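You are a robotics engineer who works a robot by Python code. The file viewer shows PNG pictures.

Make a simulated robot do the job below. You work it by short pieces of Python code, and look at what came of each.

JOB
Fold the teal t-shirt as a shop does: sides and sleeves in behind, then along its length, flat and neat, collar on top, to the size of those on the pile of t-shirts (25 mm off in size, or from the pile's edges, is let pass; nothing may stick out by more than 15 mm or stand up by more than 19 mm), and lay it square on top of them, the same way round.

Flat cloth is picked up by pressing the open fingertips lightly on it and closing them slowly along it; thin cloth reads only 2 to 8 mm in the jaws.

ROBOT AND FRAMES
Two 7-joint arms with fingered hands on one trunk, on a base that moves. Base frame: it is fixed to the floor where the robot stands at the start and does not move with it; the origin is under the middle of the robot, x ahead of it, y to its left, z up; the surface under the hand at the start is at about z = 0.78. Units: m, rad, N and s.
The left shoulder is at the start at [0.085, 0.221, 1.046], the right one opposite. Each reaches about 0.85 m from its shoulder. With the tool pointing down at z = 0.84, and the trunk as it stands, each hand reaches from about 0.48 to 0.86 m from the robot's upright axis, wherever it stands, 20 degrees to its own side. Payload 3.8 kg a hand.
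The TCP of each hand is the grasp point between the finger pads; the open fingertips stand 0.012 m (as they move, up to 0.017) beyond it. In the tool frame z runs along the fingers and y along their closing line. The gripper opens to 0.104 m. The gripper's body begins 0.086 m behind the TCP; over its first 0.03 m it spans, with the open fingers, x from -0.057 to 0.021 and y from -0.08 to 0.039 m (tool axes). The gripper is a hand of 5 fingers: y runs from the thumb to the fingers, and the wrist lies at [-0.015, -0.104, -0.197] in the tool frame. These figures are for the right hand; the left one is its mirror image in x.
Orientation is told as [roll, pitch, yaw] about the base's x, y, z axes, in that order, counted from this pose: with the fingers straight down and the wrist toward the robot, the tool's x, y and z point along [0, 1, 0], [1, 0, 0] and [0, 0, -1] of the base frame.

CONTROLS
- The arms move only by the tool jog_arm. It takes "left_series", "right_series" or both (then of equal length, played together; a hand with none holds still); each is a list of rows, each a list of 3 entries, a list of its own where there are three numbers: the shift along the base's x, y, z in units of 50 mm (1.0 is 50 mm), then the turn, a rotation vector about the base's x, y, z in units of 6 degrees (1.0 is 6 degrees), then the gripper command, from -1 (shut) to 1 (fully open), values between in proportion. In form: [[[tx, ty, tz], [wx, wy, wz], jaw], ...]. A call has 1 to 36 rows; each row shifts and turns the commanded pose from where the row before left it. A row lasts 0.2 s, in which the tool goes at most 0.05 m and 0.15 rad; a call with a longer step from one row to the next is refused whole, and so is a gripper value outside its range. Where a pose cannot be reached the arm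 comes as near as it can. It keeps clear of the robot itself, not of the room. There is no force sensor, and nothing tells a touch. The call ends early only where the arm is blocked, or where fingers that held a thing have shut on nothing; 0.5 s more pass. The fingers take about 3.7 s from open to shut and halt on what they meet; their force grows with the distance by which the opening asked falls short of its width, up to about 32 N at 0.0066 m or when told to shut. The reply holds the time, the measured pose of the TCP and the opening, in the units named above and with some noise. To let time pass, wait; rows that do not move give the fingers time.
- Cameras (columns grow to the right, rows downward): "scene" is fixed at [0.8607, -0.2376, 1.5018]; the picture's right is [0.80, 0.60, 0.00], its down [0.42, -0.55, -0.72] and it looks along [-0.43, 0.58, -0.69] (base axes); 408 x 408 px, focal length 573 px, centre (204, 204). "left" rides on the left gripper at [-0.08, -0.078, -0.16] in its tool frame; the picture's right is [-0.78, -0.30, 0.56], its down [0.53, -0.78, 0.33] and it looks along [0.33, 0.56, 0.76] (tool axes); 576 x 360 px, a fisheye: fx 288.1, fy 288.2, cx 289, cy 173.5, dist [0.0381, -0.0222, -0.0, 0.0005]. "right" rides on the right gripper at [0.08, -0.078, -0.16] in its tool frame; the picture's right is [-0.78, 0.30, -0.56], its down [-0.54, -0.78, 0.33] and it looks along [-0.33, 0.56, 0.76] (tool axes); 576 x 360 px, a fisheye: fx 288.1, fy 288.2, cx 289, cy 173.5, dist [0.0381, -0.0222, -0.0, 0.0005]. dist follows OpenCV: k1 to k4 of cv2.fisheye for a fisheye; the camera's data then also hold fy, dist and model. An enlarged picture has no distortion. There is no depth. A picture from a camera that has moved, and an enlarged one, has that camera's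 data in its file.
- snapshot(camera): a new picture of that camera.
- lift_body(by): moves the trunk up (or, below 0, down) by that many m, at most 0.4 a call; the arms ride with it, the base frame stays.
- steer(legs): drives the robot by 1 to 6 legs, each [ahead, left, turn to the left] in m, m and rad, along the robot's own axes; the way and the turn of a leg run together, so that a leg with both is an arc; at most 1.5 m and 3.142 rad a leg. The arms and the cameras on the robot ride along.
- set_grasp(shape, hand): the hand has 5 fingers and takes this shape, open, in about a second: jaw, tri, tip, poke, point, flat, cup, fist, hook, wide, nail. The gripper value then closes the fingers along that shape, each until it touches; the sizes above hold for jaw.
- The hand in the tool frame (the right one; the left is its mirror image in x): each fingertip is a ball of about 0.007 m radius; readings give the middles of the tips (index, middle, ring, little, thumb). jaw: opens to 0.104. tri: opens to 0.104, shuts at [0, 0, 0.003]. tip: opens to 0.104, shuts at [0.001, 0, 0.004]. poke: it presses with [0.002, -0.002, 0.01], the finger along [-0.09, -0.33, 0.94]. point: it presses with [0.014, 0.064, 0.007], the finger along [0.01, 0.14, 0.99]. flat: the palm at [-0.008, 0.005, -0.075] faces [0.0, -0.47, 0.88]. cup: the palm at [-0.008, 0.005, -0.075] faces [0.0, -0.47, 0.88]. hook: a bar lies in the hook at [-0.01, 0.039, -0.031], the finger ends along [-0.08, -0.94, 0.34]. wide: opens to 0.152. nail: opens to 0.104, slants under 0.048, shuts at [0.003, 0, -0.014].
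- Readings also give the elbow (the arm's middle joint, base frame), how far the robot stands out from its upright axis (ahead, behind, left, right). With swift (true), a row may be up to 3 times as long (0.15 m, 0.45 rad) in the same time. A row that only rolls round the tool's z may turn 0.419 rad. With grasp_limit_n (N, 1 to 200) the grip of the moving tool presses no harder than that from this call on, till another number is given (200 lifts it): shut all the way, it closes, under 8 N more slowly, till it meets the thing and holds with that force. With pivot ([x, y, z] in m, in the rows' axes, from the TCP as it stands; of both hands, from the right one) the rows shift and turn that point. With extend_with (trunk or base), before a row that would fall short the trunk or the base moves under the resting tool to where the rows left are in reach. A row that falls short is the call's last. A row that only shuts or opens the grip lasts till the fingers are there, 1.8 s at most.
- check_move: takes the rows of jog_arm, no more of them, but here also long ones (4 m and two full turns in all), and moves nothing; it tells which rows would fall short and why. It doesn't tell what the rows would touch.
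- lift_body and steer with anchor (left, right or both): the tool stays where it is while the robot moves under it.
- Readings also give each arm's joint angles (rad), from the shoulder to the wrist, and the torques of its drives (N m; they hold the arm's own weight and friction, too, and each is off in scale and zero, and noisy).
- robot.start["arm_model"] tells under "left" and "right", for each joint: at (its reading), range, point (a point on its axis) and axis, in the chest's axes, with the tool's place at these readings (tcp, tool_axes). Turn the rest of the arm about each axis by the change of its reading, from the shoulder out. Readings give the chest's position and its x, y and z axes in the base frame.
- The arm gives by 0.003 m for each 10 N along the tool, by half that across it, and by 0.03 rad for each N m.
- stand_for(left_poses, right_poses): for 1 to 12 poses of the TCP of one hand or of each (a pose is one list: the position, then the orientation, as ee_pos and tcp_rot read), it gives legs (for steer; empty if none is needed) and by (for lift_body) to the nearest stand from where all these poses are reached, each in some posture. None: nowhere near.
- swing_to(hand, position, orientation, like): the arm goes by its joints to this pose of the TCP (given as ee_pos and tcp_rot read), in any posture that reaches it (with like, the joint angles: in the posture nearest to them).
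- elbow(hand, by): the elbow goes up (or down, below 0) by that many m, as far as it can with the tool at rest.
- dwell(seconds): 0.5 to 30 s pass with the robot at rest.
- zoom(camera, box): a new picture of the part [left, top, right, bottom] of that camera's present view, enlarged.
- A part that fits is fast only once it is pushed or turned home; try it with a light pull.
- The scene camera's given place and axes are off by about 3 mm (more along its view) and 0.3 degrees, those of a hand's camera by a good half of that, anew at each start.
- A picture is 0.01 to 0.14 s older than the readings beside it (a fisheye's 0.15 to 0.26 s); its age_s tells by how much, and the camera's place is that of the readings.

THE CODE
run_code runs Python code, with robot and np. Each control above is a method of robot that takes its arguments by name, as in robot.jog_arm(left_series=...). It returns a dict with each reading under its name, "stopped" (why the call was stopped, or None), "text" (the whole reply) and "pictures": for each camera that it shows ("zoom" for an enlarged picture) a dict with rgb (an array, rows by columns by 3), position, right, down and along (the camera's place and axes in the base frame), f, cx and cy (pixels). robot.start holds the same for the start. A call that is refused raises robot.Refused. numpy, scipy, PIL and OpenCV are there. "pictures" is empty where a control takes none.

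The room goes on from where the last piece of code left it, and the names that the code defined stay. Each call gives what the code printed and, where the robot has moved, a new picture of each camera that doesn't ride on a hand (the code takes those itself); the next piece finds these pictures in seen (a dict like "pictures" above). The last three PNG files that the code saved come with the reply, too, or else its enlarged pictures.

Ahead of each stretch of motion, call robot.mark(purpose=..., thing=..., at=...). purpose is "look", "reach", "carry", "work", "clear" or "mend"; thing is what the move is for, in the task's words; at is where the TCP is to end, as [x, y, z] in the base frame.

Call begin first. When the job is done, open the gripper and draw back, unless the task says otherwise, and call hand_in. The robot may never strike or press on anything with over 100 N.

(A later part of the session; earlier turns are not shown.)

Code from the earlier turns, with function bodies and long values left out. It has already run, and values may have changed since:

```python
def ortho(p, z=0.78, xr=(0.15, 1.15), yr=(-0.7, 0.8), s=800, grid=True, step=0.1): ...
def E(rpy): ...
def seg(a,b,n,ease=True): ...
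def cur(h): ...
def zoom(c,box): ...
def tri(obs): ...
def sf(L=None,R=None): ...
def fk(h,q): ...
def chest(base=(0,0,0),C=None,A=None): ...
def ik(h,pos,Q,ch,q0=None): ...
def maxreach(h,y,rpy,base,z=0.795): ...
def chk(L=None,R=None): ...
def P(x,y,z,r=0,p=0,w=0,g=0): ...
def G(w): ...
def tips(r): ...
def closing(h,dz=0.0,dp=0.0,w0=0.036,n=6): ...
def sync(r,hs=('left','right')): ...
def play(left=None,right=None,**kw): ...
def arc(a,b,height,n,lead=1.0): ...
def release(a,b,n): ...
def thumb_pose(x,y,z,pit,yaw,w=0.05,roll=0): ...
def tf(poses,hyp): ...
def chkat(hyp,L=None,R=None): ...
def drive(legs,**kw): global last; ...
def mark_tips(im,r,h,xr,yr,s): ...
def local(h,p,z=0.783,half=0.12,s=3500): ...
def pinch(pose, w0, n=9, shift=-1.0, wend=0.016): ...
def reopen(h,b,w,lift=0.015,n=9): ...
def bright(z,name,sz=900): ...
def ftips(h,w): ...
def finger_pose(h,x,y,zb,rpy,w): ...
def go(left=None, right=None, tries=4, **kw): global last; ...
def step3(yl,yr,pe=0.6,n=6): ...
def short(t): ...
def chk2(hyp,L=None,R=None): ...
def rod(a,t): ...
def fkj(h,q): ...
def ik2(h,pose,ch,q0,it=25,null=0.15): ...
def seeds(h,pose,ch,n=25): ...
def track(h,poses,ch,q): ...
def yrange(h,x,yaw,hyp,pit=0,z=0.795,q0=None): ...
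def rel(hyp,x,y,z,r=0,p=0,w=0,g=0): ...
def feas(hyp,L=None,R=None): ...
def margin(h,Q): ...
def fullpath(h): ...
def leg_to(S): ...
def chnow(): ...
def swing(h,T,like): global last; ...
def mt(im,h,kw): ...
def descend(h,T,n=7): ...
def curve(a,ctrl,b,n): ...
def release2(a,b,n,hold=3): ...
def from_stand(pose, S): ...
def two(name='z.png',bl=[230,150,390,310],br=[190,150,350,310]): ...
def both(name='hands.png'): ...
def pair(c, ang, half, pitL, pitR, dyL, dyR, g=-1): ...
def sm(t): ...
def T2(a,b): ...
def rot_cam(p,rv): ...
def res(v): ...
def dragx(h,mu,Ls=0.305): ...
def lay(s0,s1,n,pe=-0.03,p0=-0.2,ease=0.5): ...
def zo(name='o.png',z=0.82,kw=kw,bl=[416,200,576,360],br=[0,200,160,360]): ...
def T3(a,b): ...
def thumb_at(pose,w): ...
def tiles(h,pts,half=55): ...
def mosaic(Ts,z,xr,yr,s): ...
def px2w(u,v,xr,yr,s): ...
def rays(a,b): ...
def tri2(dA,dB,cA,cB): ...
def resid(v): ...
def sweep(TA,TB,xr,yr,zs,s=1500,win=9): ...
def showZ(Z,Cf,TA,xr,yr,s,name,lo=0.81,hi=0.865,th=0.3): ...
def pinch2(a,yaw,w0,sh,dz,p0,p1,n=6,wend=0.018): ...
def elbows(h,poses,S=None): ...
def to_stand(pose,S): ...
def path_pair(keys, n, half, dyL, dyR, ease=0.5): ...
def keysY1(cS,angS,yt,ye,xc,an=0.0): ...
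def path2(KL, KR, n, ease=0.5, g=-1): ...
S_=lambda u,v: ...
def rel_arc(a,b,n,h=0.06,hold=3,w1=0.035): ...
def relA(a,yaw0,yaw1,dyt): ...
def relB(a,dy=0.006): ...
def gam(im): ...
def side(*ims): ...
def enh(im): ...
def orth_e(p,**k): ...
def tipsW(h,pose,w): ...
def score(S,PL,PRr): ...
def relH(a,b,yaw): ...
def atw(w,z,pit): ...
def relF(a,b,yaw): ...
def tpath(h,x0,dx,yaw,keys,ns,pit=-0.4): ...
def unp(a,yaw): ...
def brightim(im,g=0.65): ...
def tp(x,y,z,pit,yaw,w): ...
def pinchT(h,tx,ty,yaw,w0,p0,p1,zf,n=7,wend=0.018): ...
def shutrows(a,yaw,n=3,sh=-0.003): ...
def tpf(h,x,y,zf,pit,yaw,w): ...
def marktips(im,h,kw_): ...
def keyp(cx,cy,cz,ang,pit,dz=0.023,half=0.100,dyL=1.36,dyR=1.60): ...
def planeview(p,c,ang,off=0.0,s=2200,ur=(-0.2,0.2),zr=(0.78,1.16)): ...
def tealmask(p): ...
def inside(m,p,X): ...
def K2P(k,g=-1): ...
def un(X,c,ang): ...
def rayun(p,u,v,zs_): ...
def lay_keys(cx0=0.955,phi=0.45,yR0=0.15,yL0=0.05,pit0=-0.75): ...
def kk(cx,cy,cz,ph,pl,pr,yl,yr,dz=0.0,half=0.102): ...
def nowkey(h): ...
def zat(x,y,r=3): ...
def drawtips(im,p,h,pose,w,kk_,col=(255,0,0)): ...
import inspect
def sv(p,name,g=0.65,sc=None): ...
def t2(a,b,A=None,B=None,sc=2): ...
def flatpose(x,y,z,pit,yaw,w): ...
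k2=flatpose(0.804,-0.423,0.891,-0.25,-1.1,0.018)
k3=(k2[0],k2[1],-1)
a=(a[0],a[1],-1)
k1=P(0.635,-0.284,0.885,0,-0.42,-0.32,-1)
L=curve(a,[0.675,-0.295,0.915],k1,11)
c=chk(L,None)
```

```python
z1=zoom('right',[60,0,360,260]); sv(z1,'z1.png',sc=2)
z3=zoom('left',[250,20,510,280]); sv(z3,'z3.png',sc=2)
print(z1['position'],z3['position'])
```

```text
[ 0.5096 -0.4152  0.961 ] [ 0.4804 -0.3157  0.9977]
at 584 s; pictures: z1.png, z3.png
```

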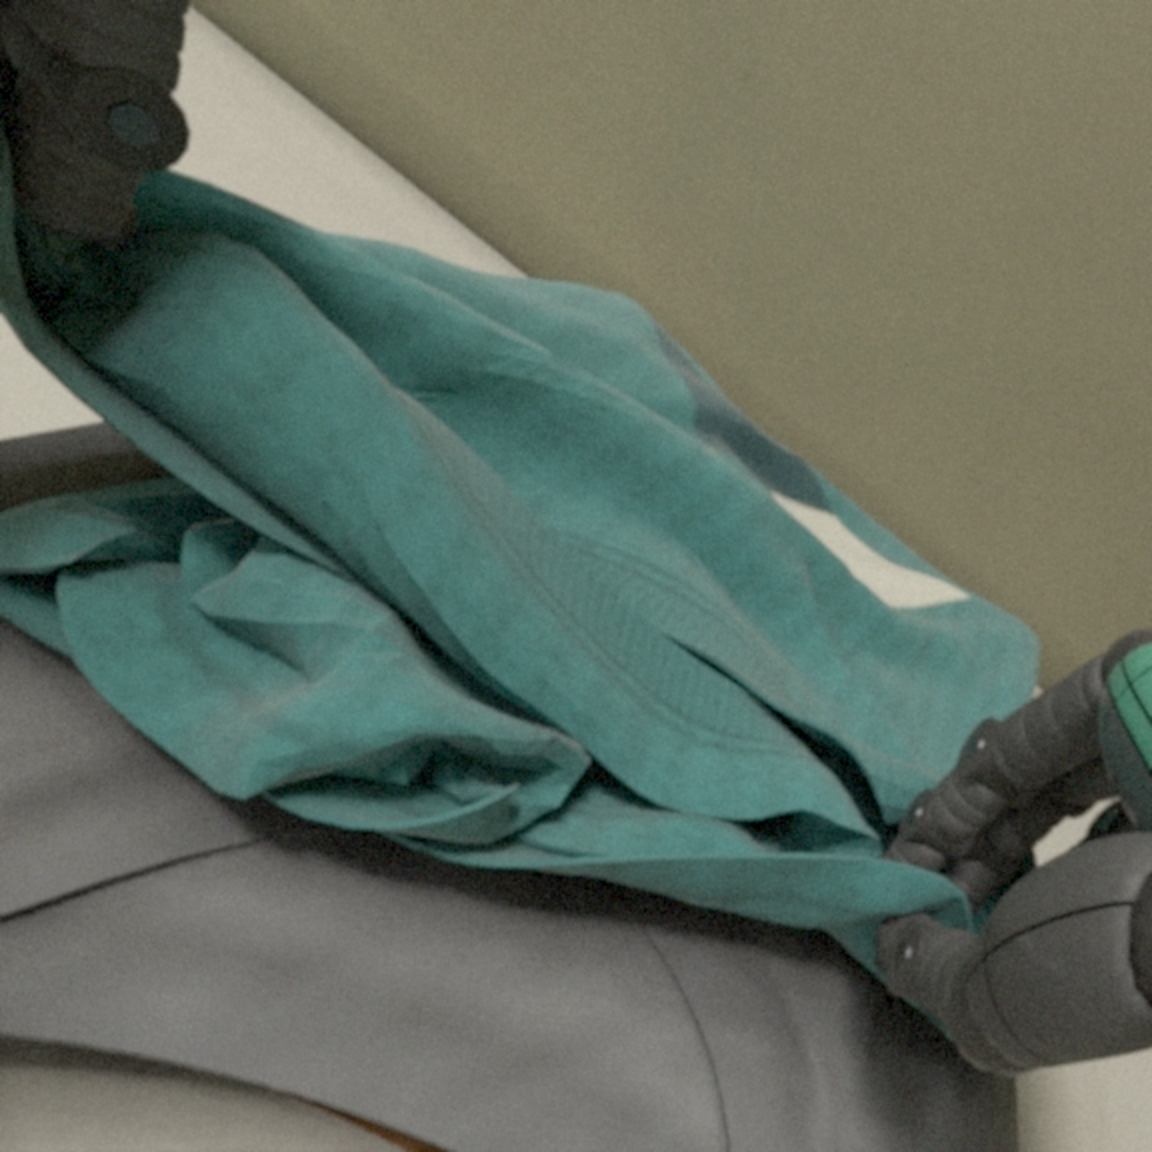

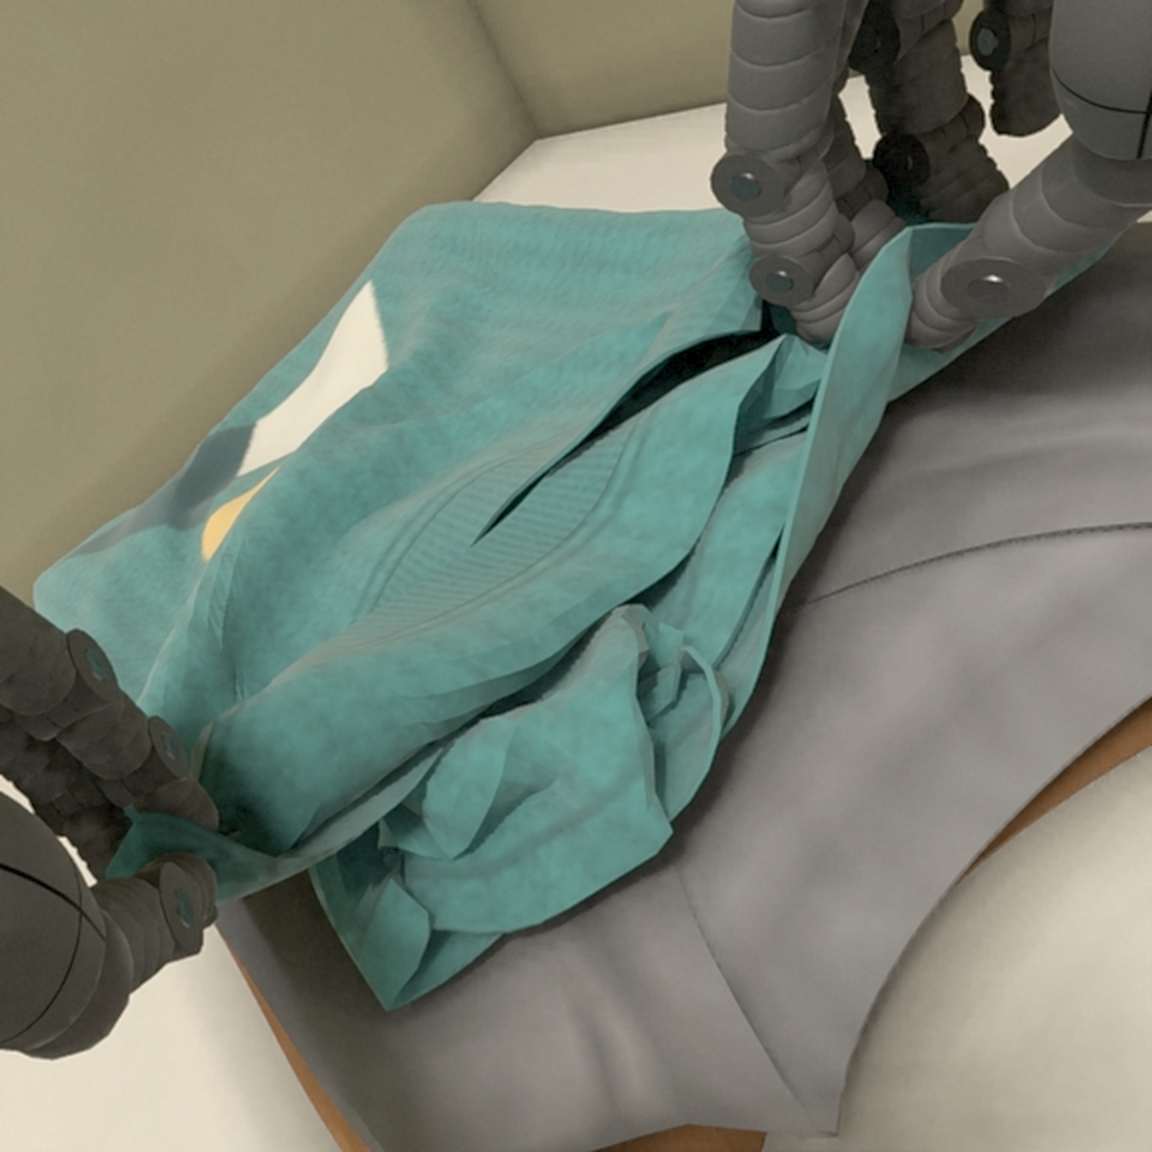

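```python
for nm,a,b in [('slit L',(668,635),(470,545)),('slit R lip',(880,835),(782,335)),('white apex',(968,600),(370,280)),('white corner',(890,607),(388,368)),('white left',(775,492),(238,475)),('far-left corner',(635,305),(36,585)),('far-right corner',(1030,630),(425,205)),('hemflap inner',(585,755),(635,608)),('hem tip',(245,797),(670,825)),('flap bump',(192,600),(455,858)),('lip',(735,820),(735,455)),('front rib R',(832,730),(668,312)),('blue tip',(660,325),(70,555)),('notch',(548,352),(205,565))]:
    print(nm,t2(a,b,z1,z3))
```

```text
slit L (array([ 0.7087, -0.3995,  0.8412]), [0.003, 0.003])
slit R lip (array([ 0.6616, -0.4688,  0.8569]), [0.0031, 0.0031])
white apex (array([ 0.8872, -0.4938,  0.8547]), [0.0018, 0.0018])
white corner (array([ 0.8347, -0.4585,  0.8432]), [0.0035, 0.0035])
white left (array([ 0.8679, -0.3913,  0.841 ]), [0.0029, 0.0029])
far-left corner (array([ 0.922 , -0.2915,  0.8514]), [0.0029, 0.0029])
far-right corner (array([ 0.871 , -0.523 ,  0.8672]), [0.0018, 0.0018])
hemflap inner (array([ 0.6538, -0.4032,  0.8345]), [0.0037, 0.0037])
hem tip (array([ 0.6118, -0.3652,  0.8236]), [0.0028, 0.0028])
flap bump (array([ 0.6424, -0.3306,  0.8257]), [0.0032, 0.0032])
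lip (array([ 0.6487, -0.4377,  0.8492]), [0.0012, 0.0012])
front rib R (array([ 0.6548, -0.4423,  0.882 ]), [0.0016, 0.0016])
blue tip (array([ 0.8887, -0.3137,  0.8609]), [0.0022, 0.0022])
notch (array([ 0.7238, -0.3395,  0.8836]), [0.0011, 0.0011])
at 584 s; pictures: none, as the robot has not moved
```

```python
ps=robot.start['pictures']
print(ps.keys())
im=ortho(ps['scene'],z=0.785,xr=(0.25,1.1),yr=(-0.3,0.72),s=1100,step=0.1); im=brightim(im,0.8); im.save('o1.png')
import os,glob
fs=sorted(glob.glob('*.png'),key=os.path.getmtime); print(fs)
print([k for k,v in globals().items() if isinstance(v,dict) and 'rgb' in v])
```

```text
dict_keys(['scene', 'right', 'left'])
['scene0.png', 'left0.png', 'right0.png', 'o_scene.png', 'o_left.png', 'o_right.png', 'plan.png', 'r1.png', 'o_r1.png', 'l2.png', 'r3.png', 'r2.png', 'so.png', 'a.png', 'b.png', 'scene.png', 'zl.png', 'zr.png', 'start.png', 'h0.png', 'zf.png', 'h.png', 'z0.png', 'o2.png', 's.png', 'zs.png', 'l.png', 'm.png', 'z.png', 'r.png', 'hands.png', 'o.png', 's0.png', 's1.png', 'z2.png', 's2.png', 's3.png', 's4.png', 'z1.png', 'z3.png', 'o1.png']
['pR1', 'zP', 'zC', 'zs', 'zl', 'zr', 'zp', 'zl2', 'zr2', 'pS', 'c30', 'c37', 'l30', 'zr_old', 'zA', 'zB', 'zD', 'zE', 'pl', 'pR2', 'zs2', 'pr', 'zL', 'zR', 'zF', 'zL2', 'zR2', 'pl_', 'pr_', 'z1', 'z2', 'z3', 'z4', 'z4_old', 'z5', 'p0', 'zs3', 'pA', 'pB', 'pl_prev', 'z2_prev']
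at 584 s; pictures: o1.png
```

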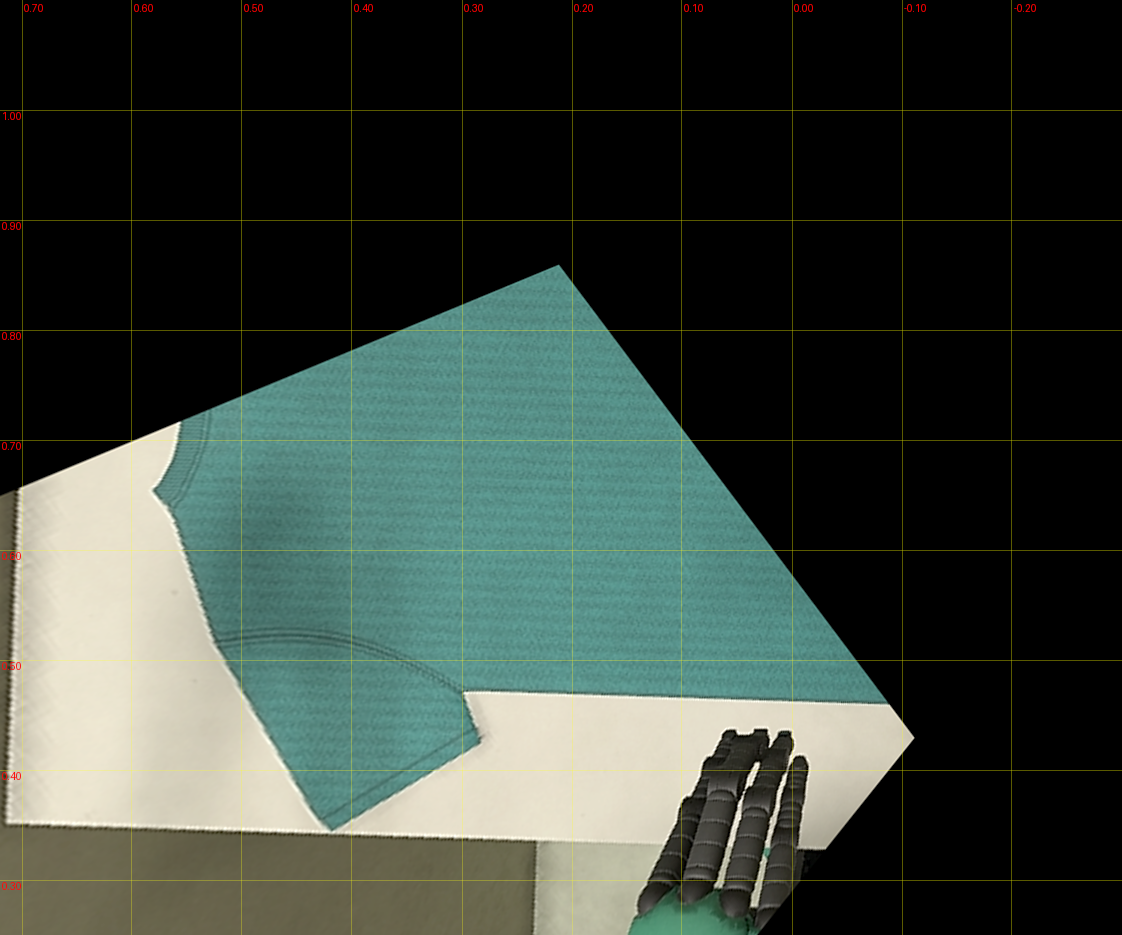

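```python
za=zoom('left',[290,130,400,240]); sv(za,'za.png',sc=2)
zb=zoom('left',[360,60,480,180]); sv(zb,'zb.png',sc=2)
zc=zoom('right',[110,60,280,210]); sv(zc,'zc.png',sc=2)
```

```text
at 584 s; pictures: za.png, zb.png, zc.png
```

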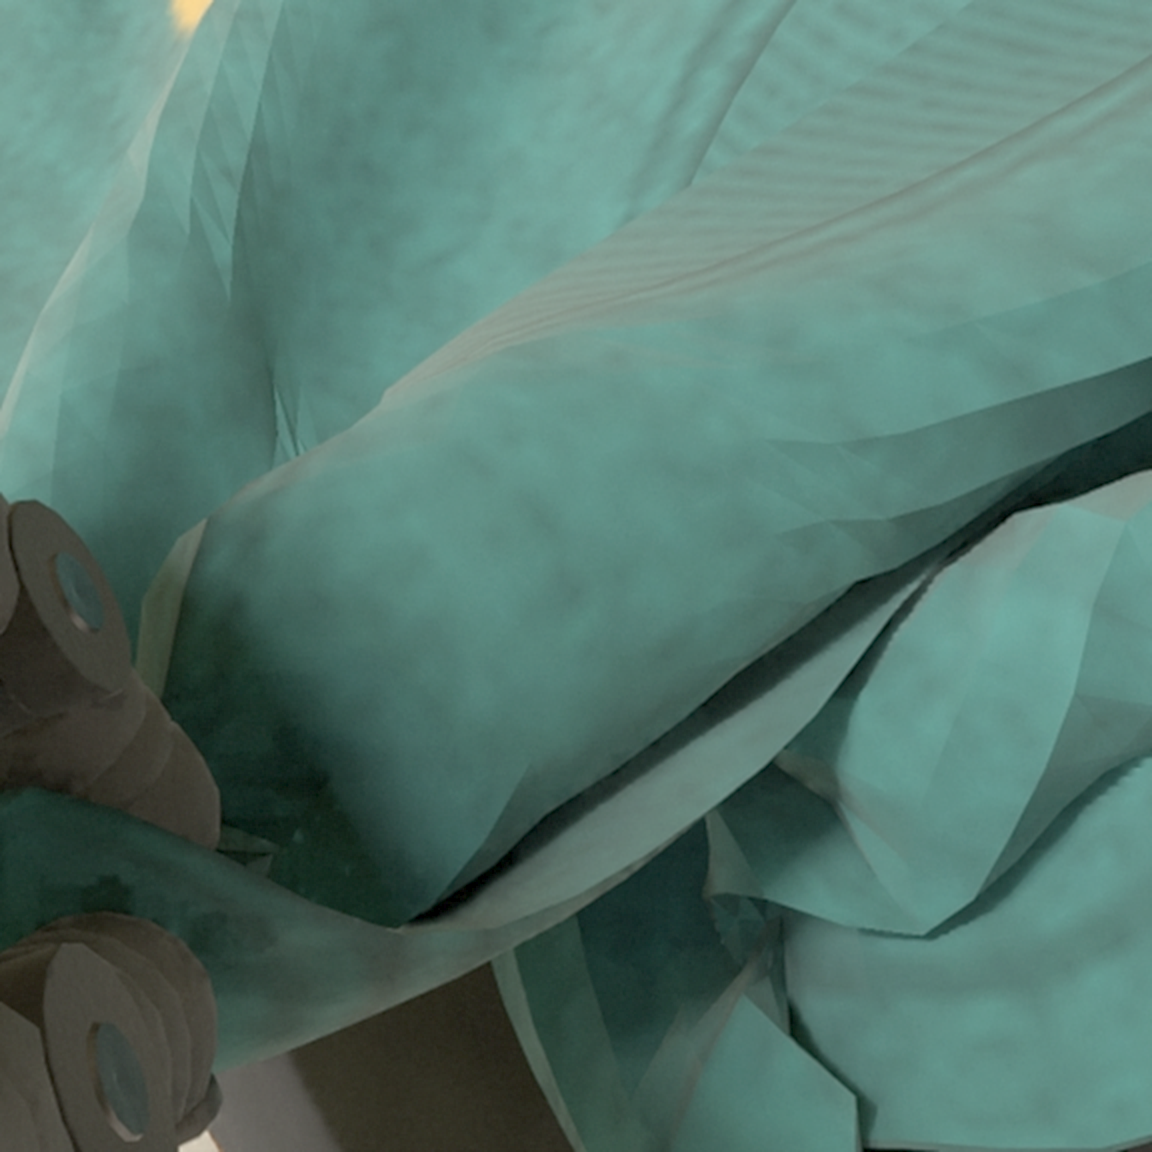

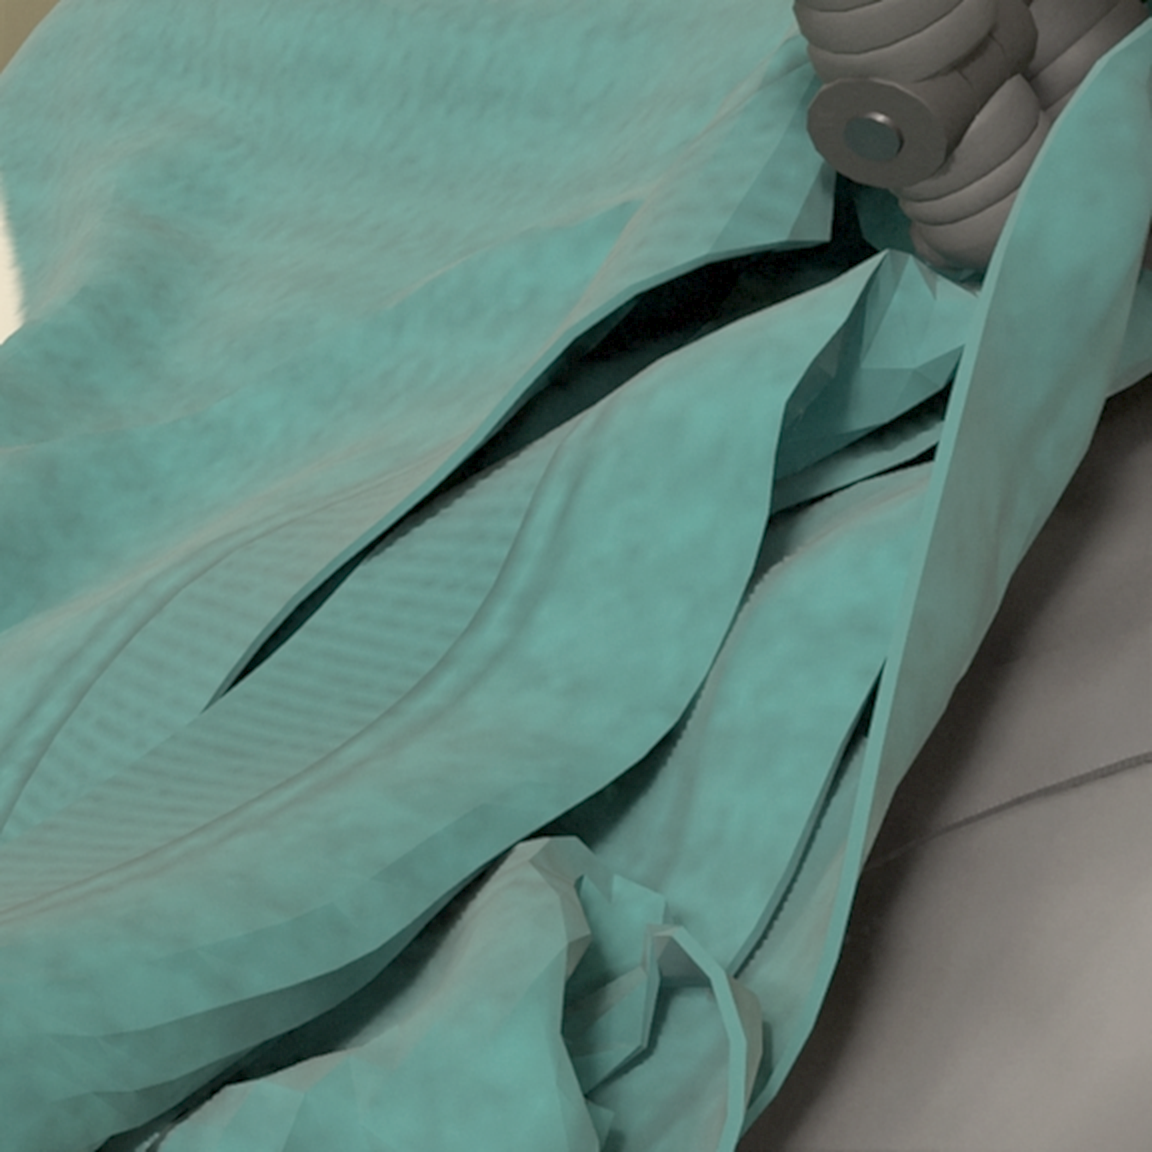

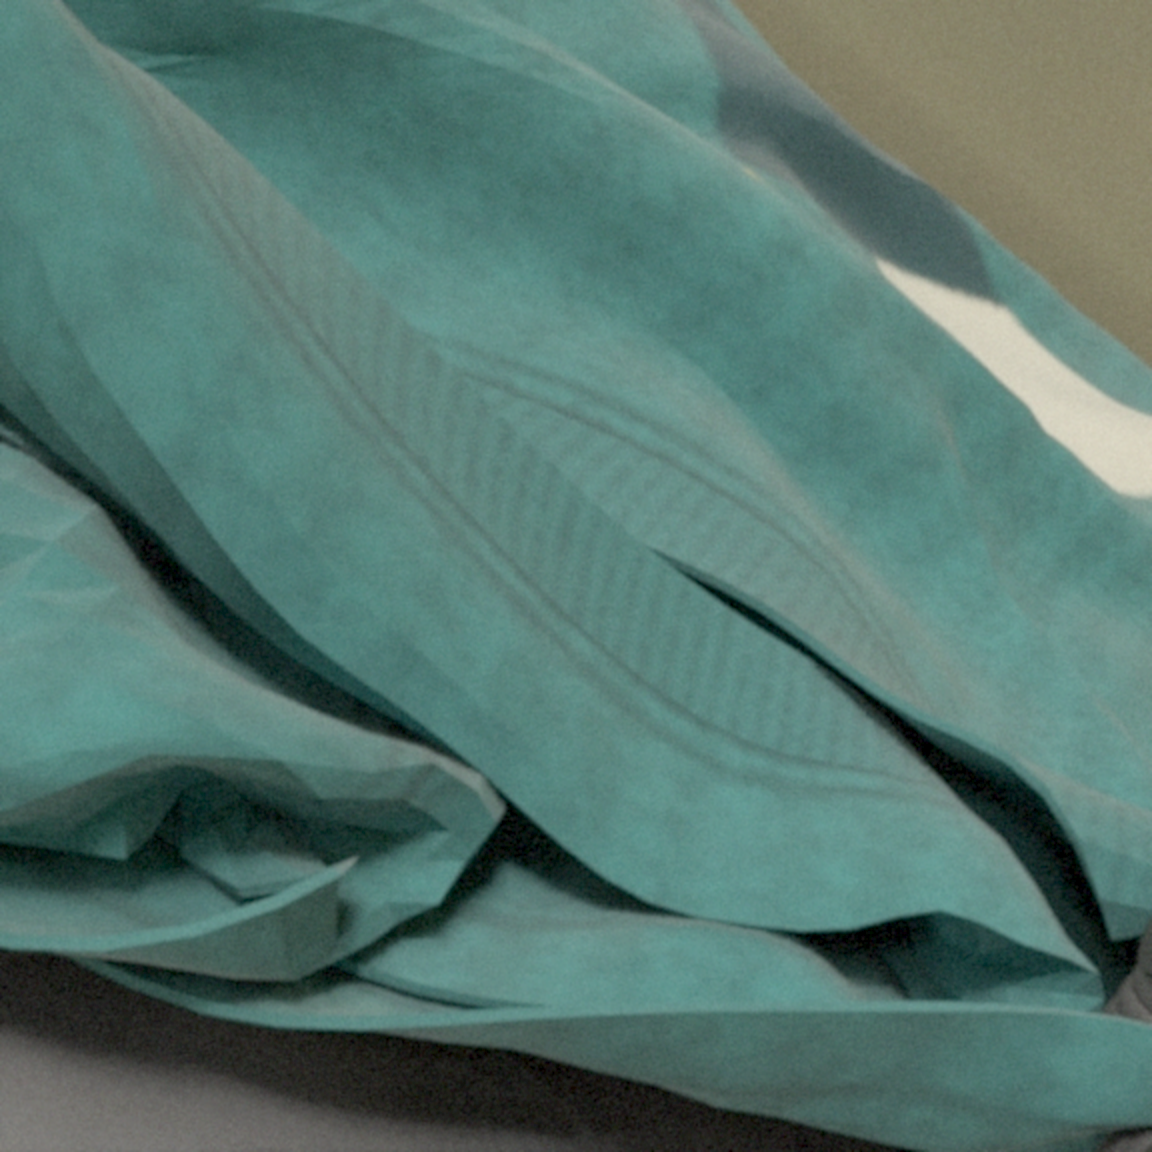

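```python
a=cur('left'); a=(a[0],a[1],-1)
k1=P(0.640,-0.312,0.848,0,-0.42,-0.48,-1)
ty=E([0,-0.42,-0.48]).apply([1,0,0])
k2=(k1[0]-0.010*np.array([ty[0],ty[1],0])+np.array([0,0,0.004]),k1[1],G(0.028))
k3=P(0.615,-0.295,0.895,0,-0.38,-0.5,G(0.036))
k4=P(0.66,-0.25,0.975,0,-0.15,-0.5,G(0.045))
L=curve(a,[0.638,-0.305,0.875],k1,8)+[k1]+seg(k1,k2,4,ease=False)+[k2]+seg(k2,k3,4)+seg(k3,k4,6)
c=chk(L,None); print(c)
if 'every row' in c:
    r=go(L,None)
    pl_,pr_=both('s5.png')
    z1=zoom('right',[20,0,360,280]); sv(z1,'z1.png',sc=2)
    z3=zoom('left',[250,90,520,360]); sv(z3,'z3.png',sc=2)
```

```text
every row is in reach
t 589.2 stopped None
left [0.6608, -0.2481, 0.9742] [0.0, -0.15, -0.504] w 0.0444 elb [0.582, 0.1562, 1.126] cmd [ 0.66  -0.25   0.975]
right [0.6537, -0.4872, 0.8496] [0.002, -0.452, 0.051] w 0.0064 elb [0.163, -0.605, 1.0359] cmd [ 0.6539 -0.4872  0.8499]
base [0.1851, -0.0913, -0.149] chest [0.2315, -0.0968, 1.0566] [-0.138, 0.319]
at 589 s; pictures: scene, s5.png, z1.png, z3.png
```

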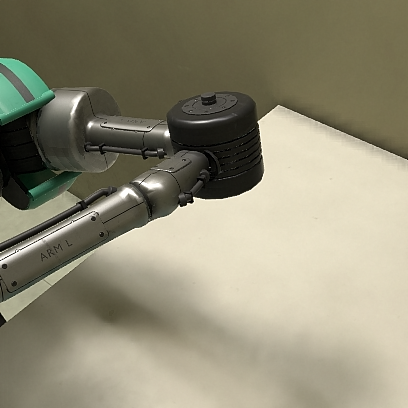

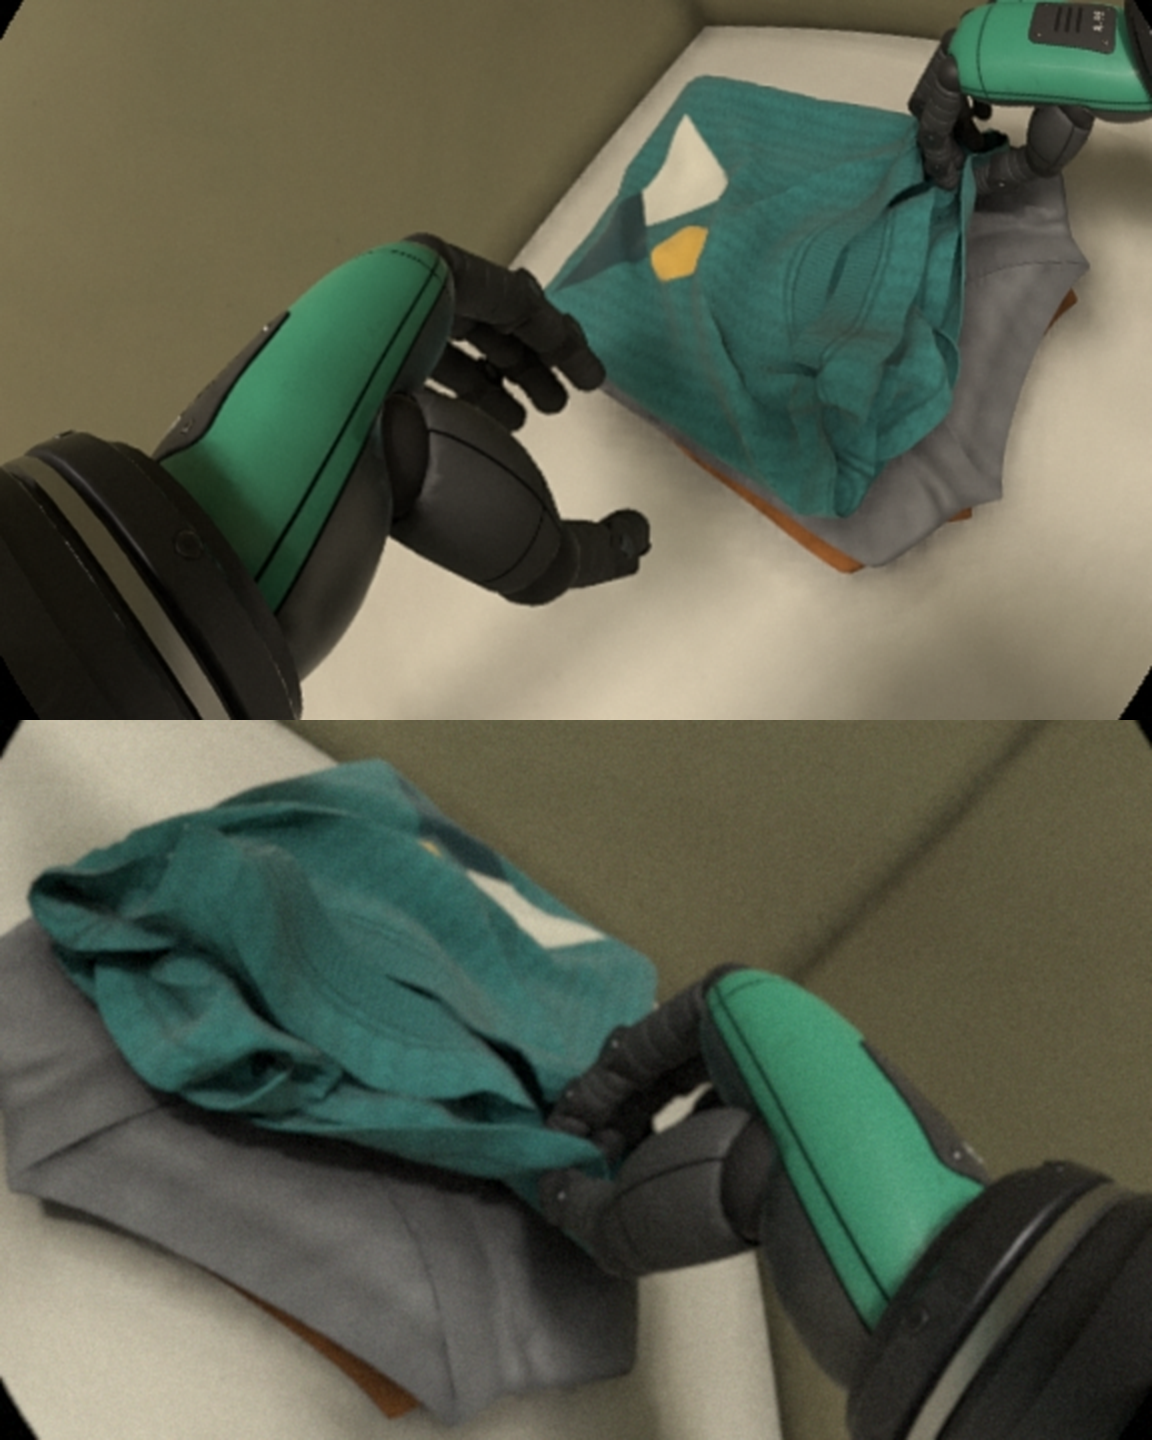

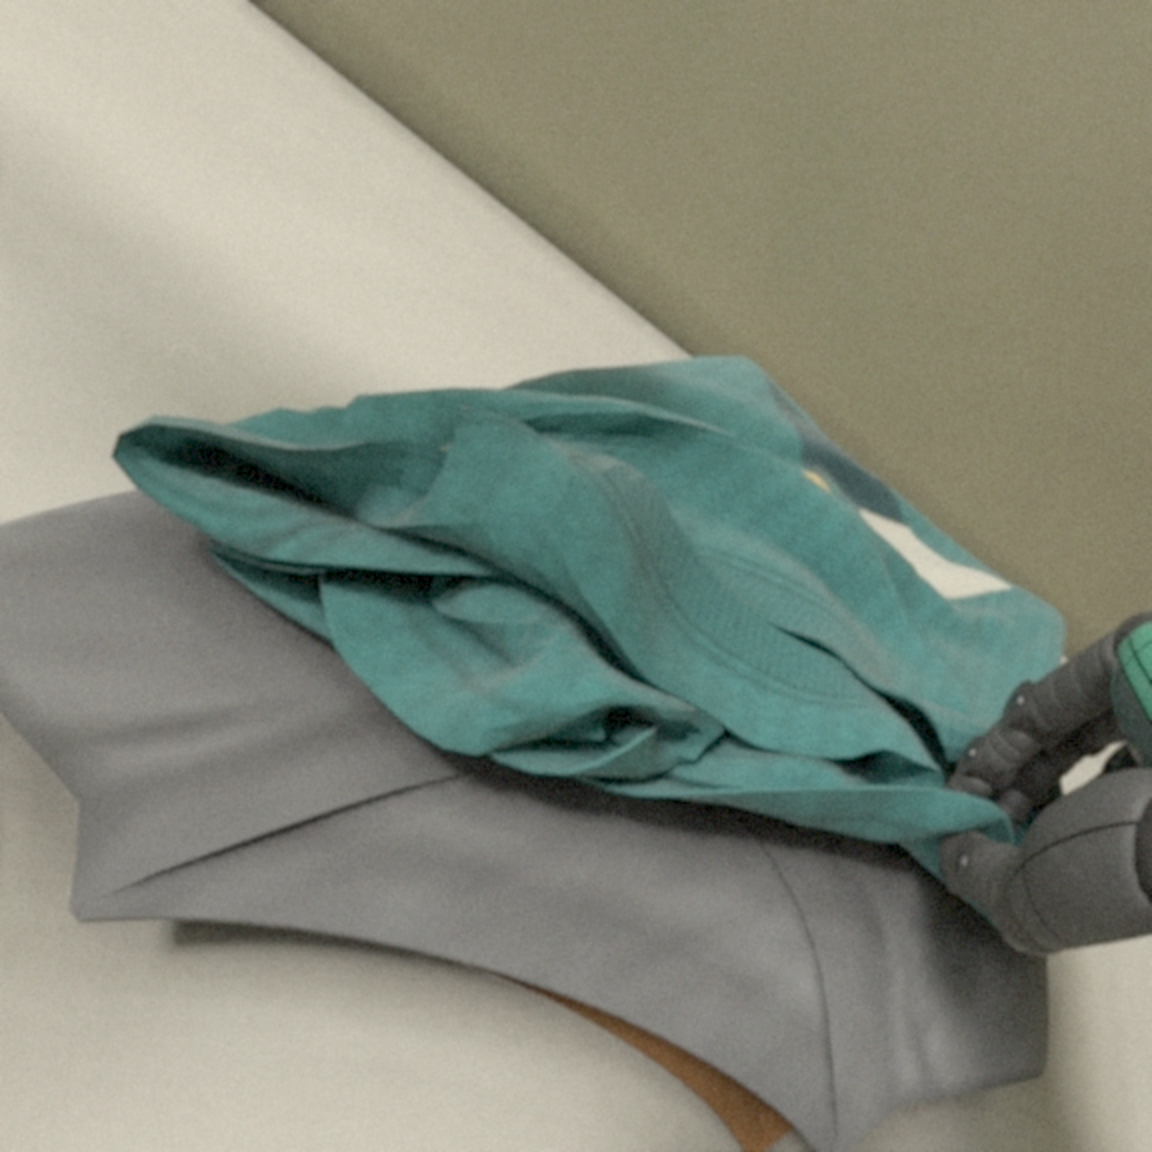

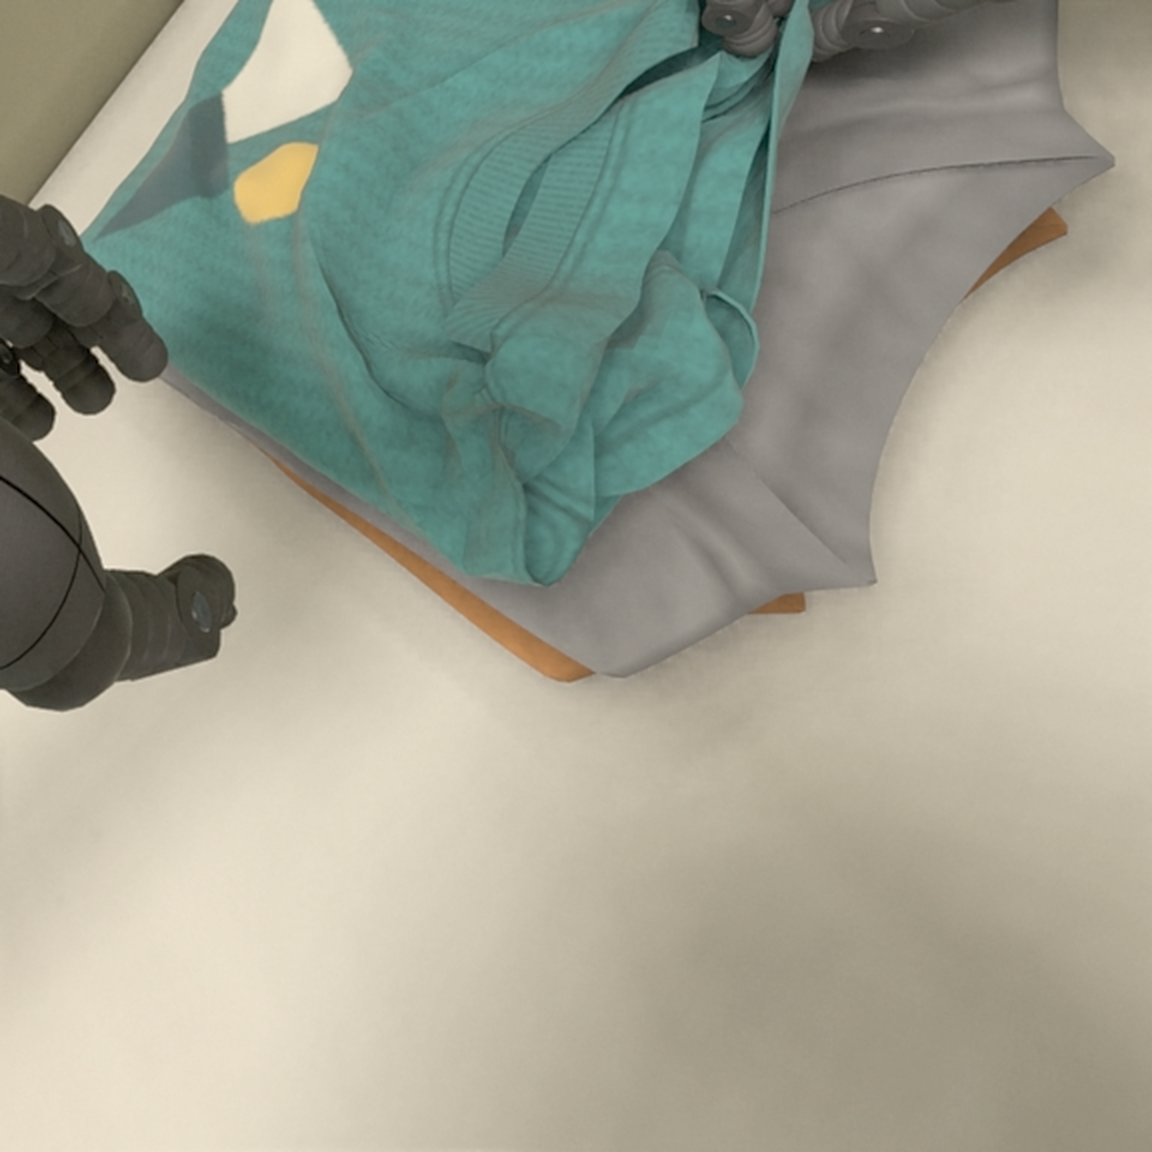

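```python
im=ortho(pl_,z=0.84,xr=(0.54,1.0),yr=(-0.6,-0.2),s=2400,step=0.05); im=brightim(im,0.7); im.save('o1.png')
za=zoom('left',[370,140,480,270]); sv(za,'za.png',sc=2)
zc=zoom('right',[10,30,190,190]); sv(zc,'zc.png',sc=2)
```

```text
at 589 s; pictures: o1.png, za.png, zc.png
```

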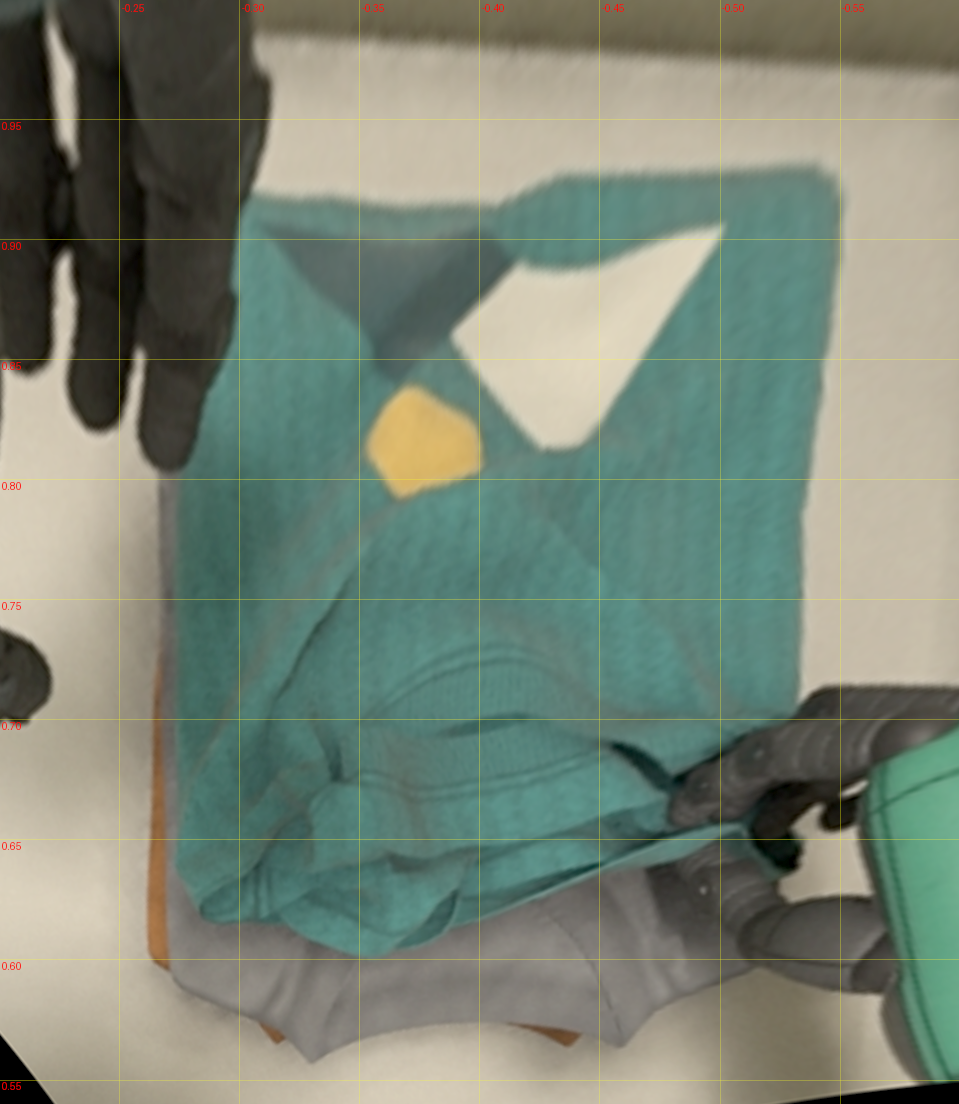

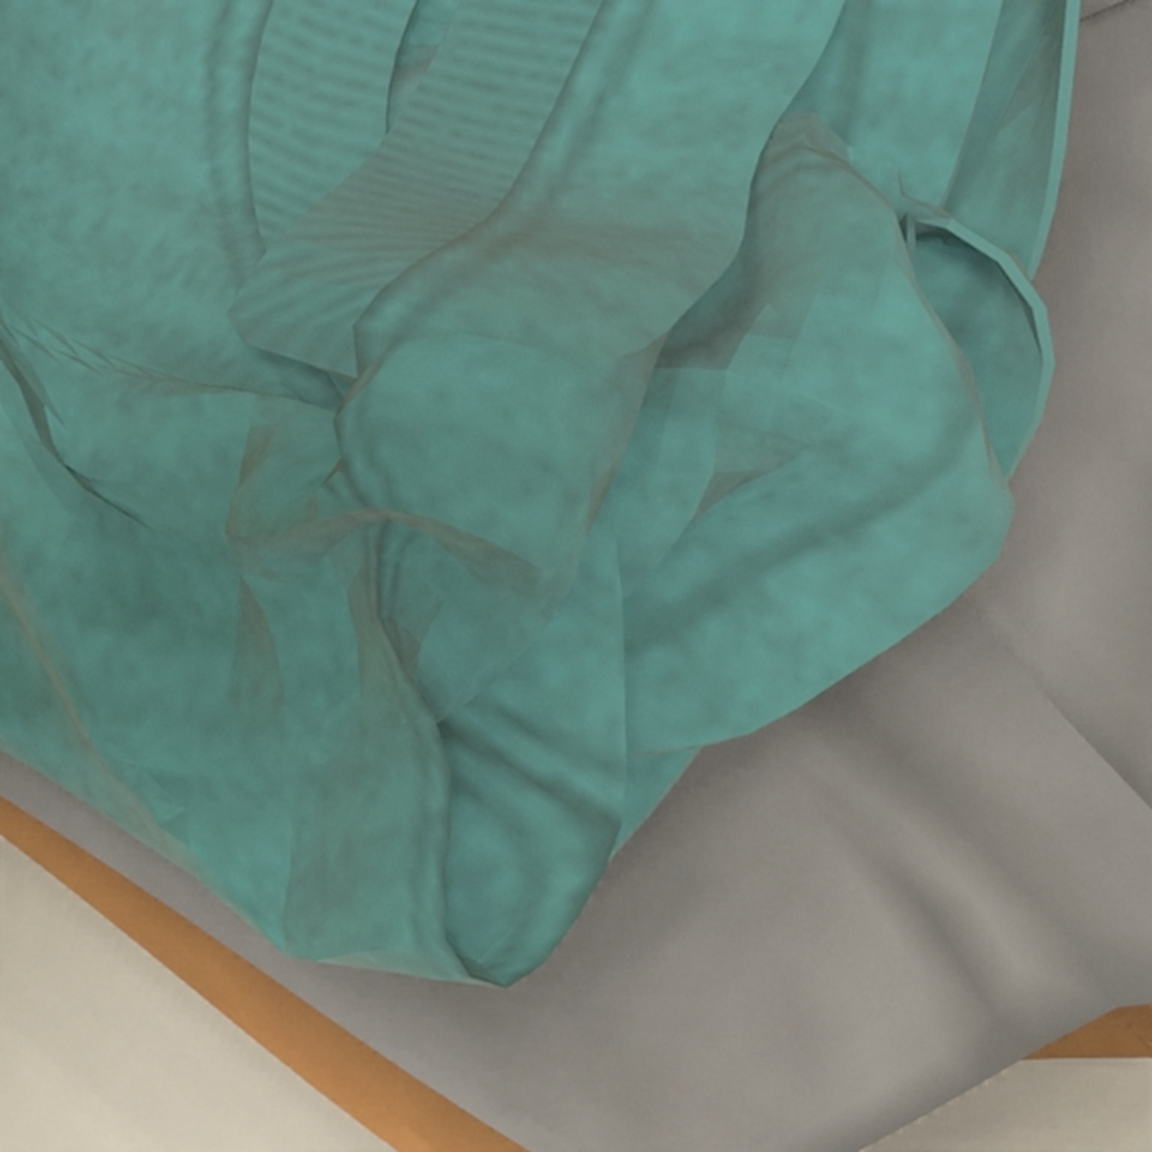

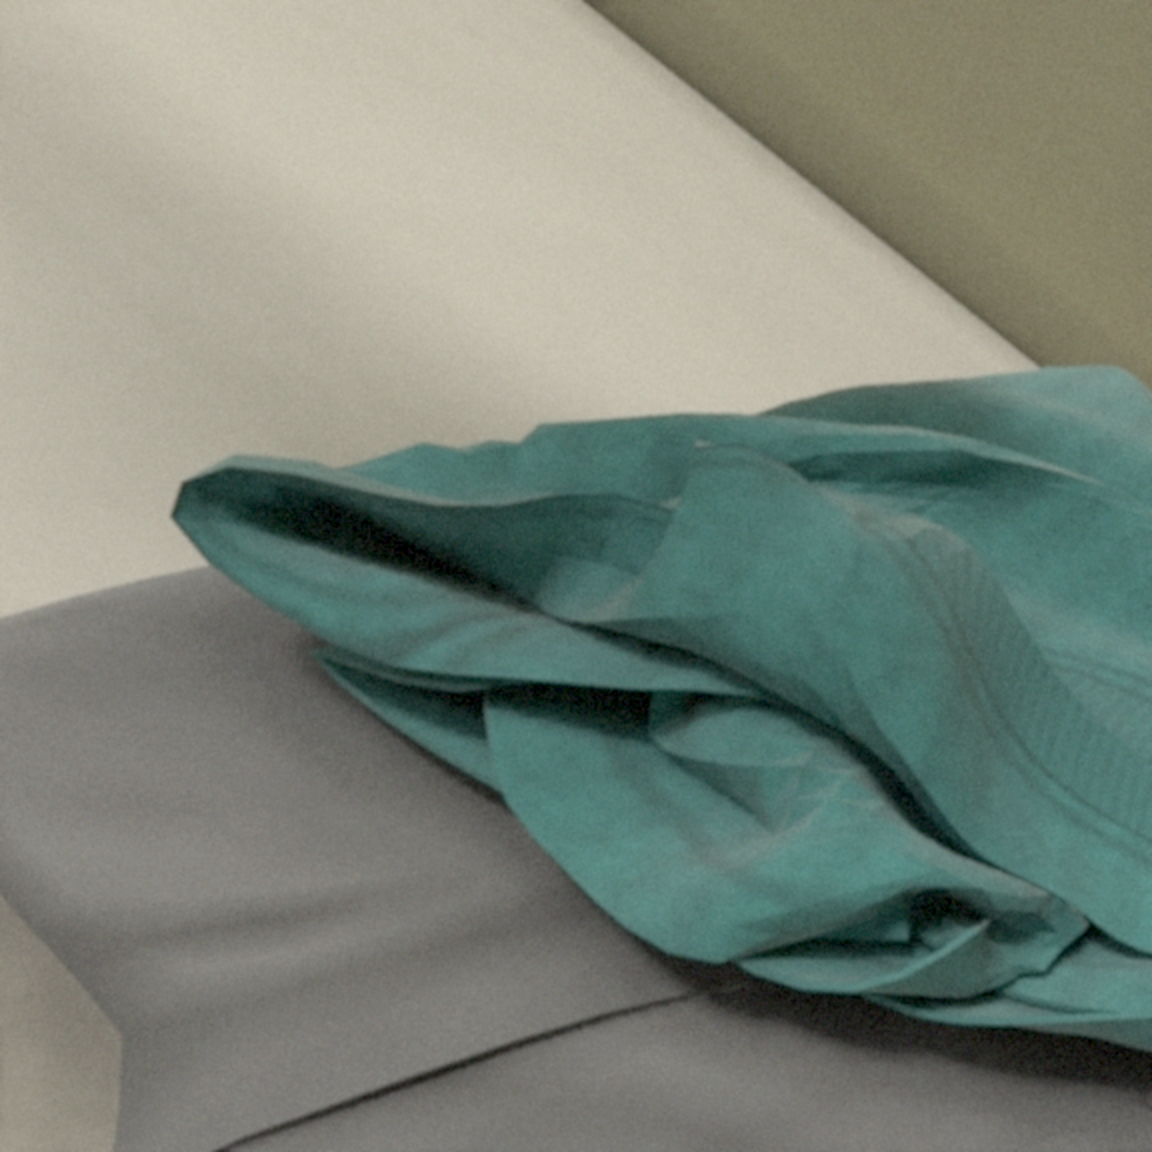

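```python
for nm,a,b in [('collar tip',(965,540),(230,315)),('collar tip alt',(930,520),(230,315)),('rib end',(852,505),(355,372)),('peak',(750,450),(340,430)),('peak2',(705,450),(350,470)),('k',(672,508),(385,515)),('k2',(570,495),(380,600)),('k3',(460,507),(440,740)),('loop',(178,505),(505,985)),('armhole',(385,665),(620,820)),('hinge',(595,625),(550,605)),('hinge2',(870,735),(620,358)),('ridge',(540,425),(228,535))]:
    print(nm,t2(a,b,zc,za))
```

```text
collar tip (array([ 0.6871, -0.3435,  0.8647]), [0.0071, 0.0071])
collar tip alt (array([ 0.6836, -0.3405,  0.8674]), [0.0045, 0.0045])
rib end (array([ 0.662 , -0.3386,  0.8727]), [0.0041, 0.0041])
peak (array([ 0.6561, -0.3286,  0.8754]), [0.0016, 0.0016])
peak2 (array([ 0.6533, -0.3251,  0.8728]), [0.0013, 0.0013])
k (array([ 0.6516, -0.3242,  0.862 ]), [0.0012, 0.0012])
k2 (array([ 0.6475, -0.3149,  0.8573]), [0.0004, 0.0004])
k3 (array([ 0.6379, -0.3062,  0.8495]), [0.0031, 0.0031])
loop (array([ 0.6226, -0.2869,  0.8365]), [0.0046, 0.0046])
armhole (array([ 0.6235, -0.3115,  0.8298]), [0.0038, 0.0038])
hinge (array([ 0.6366, -0.3273,  0.8462]), [0.0022, 0.0022])
hinge2 (array([ 0.6471, -0.3607,  0.847 ]), [0.0036, 0.0036])
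ridge (array([ 0.6591, -0.308 ,  0.8631]), [0.0064, 0.0064])
at 589 s; pictures: none, as the robot has not moved
```

```python
za=zoom('left',[430,40,540,140]); sv(za,'za.png',sc=2)
zc=zoom('right',[220,130,380,290]); sv(zc,'zc.png',sc=2)
print(tipsW('right',cur('right'),0.0064))
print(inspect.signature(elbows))
```

```text
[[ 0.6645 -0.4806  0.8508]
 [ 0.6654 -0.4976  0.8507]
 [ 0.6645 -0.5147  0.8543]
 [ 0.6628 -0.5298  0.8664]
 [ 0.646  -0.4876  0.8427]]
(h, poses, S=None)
at 589 s; pictures: za.png, zc.png
```

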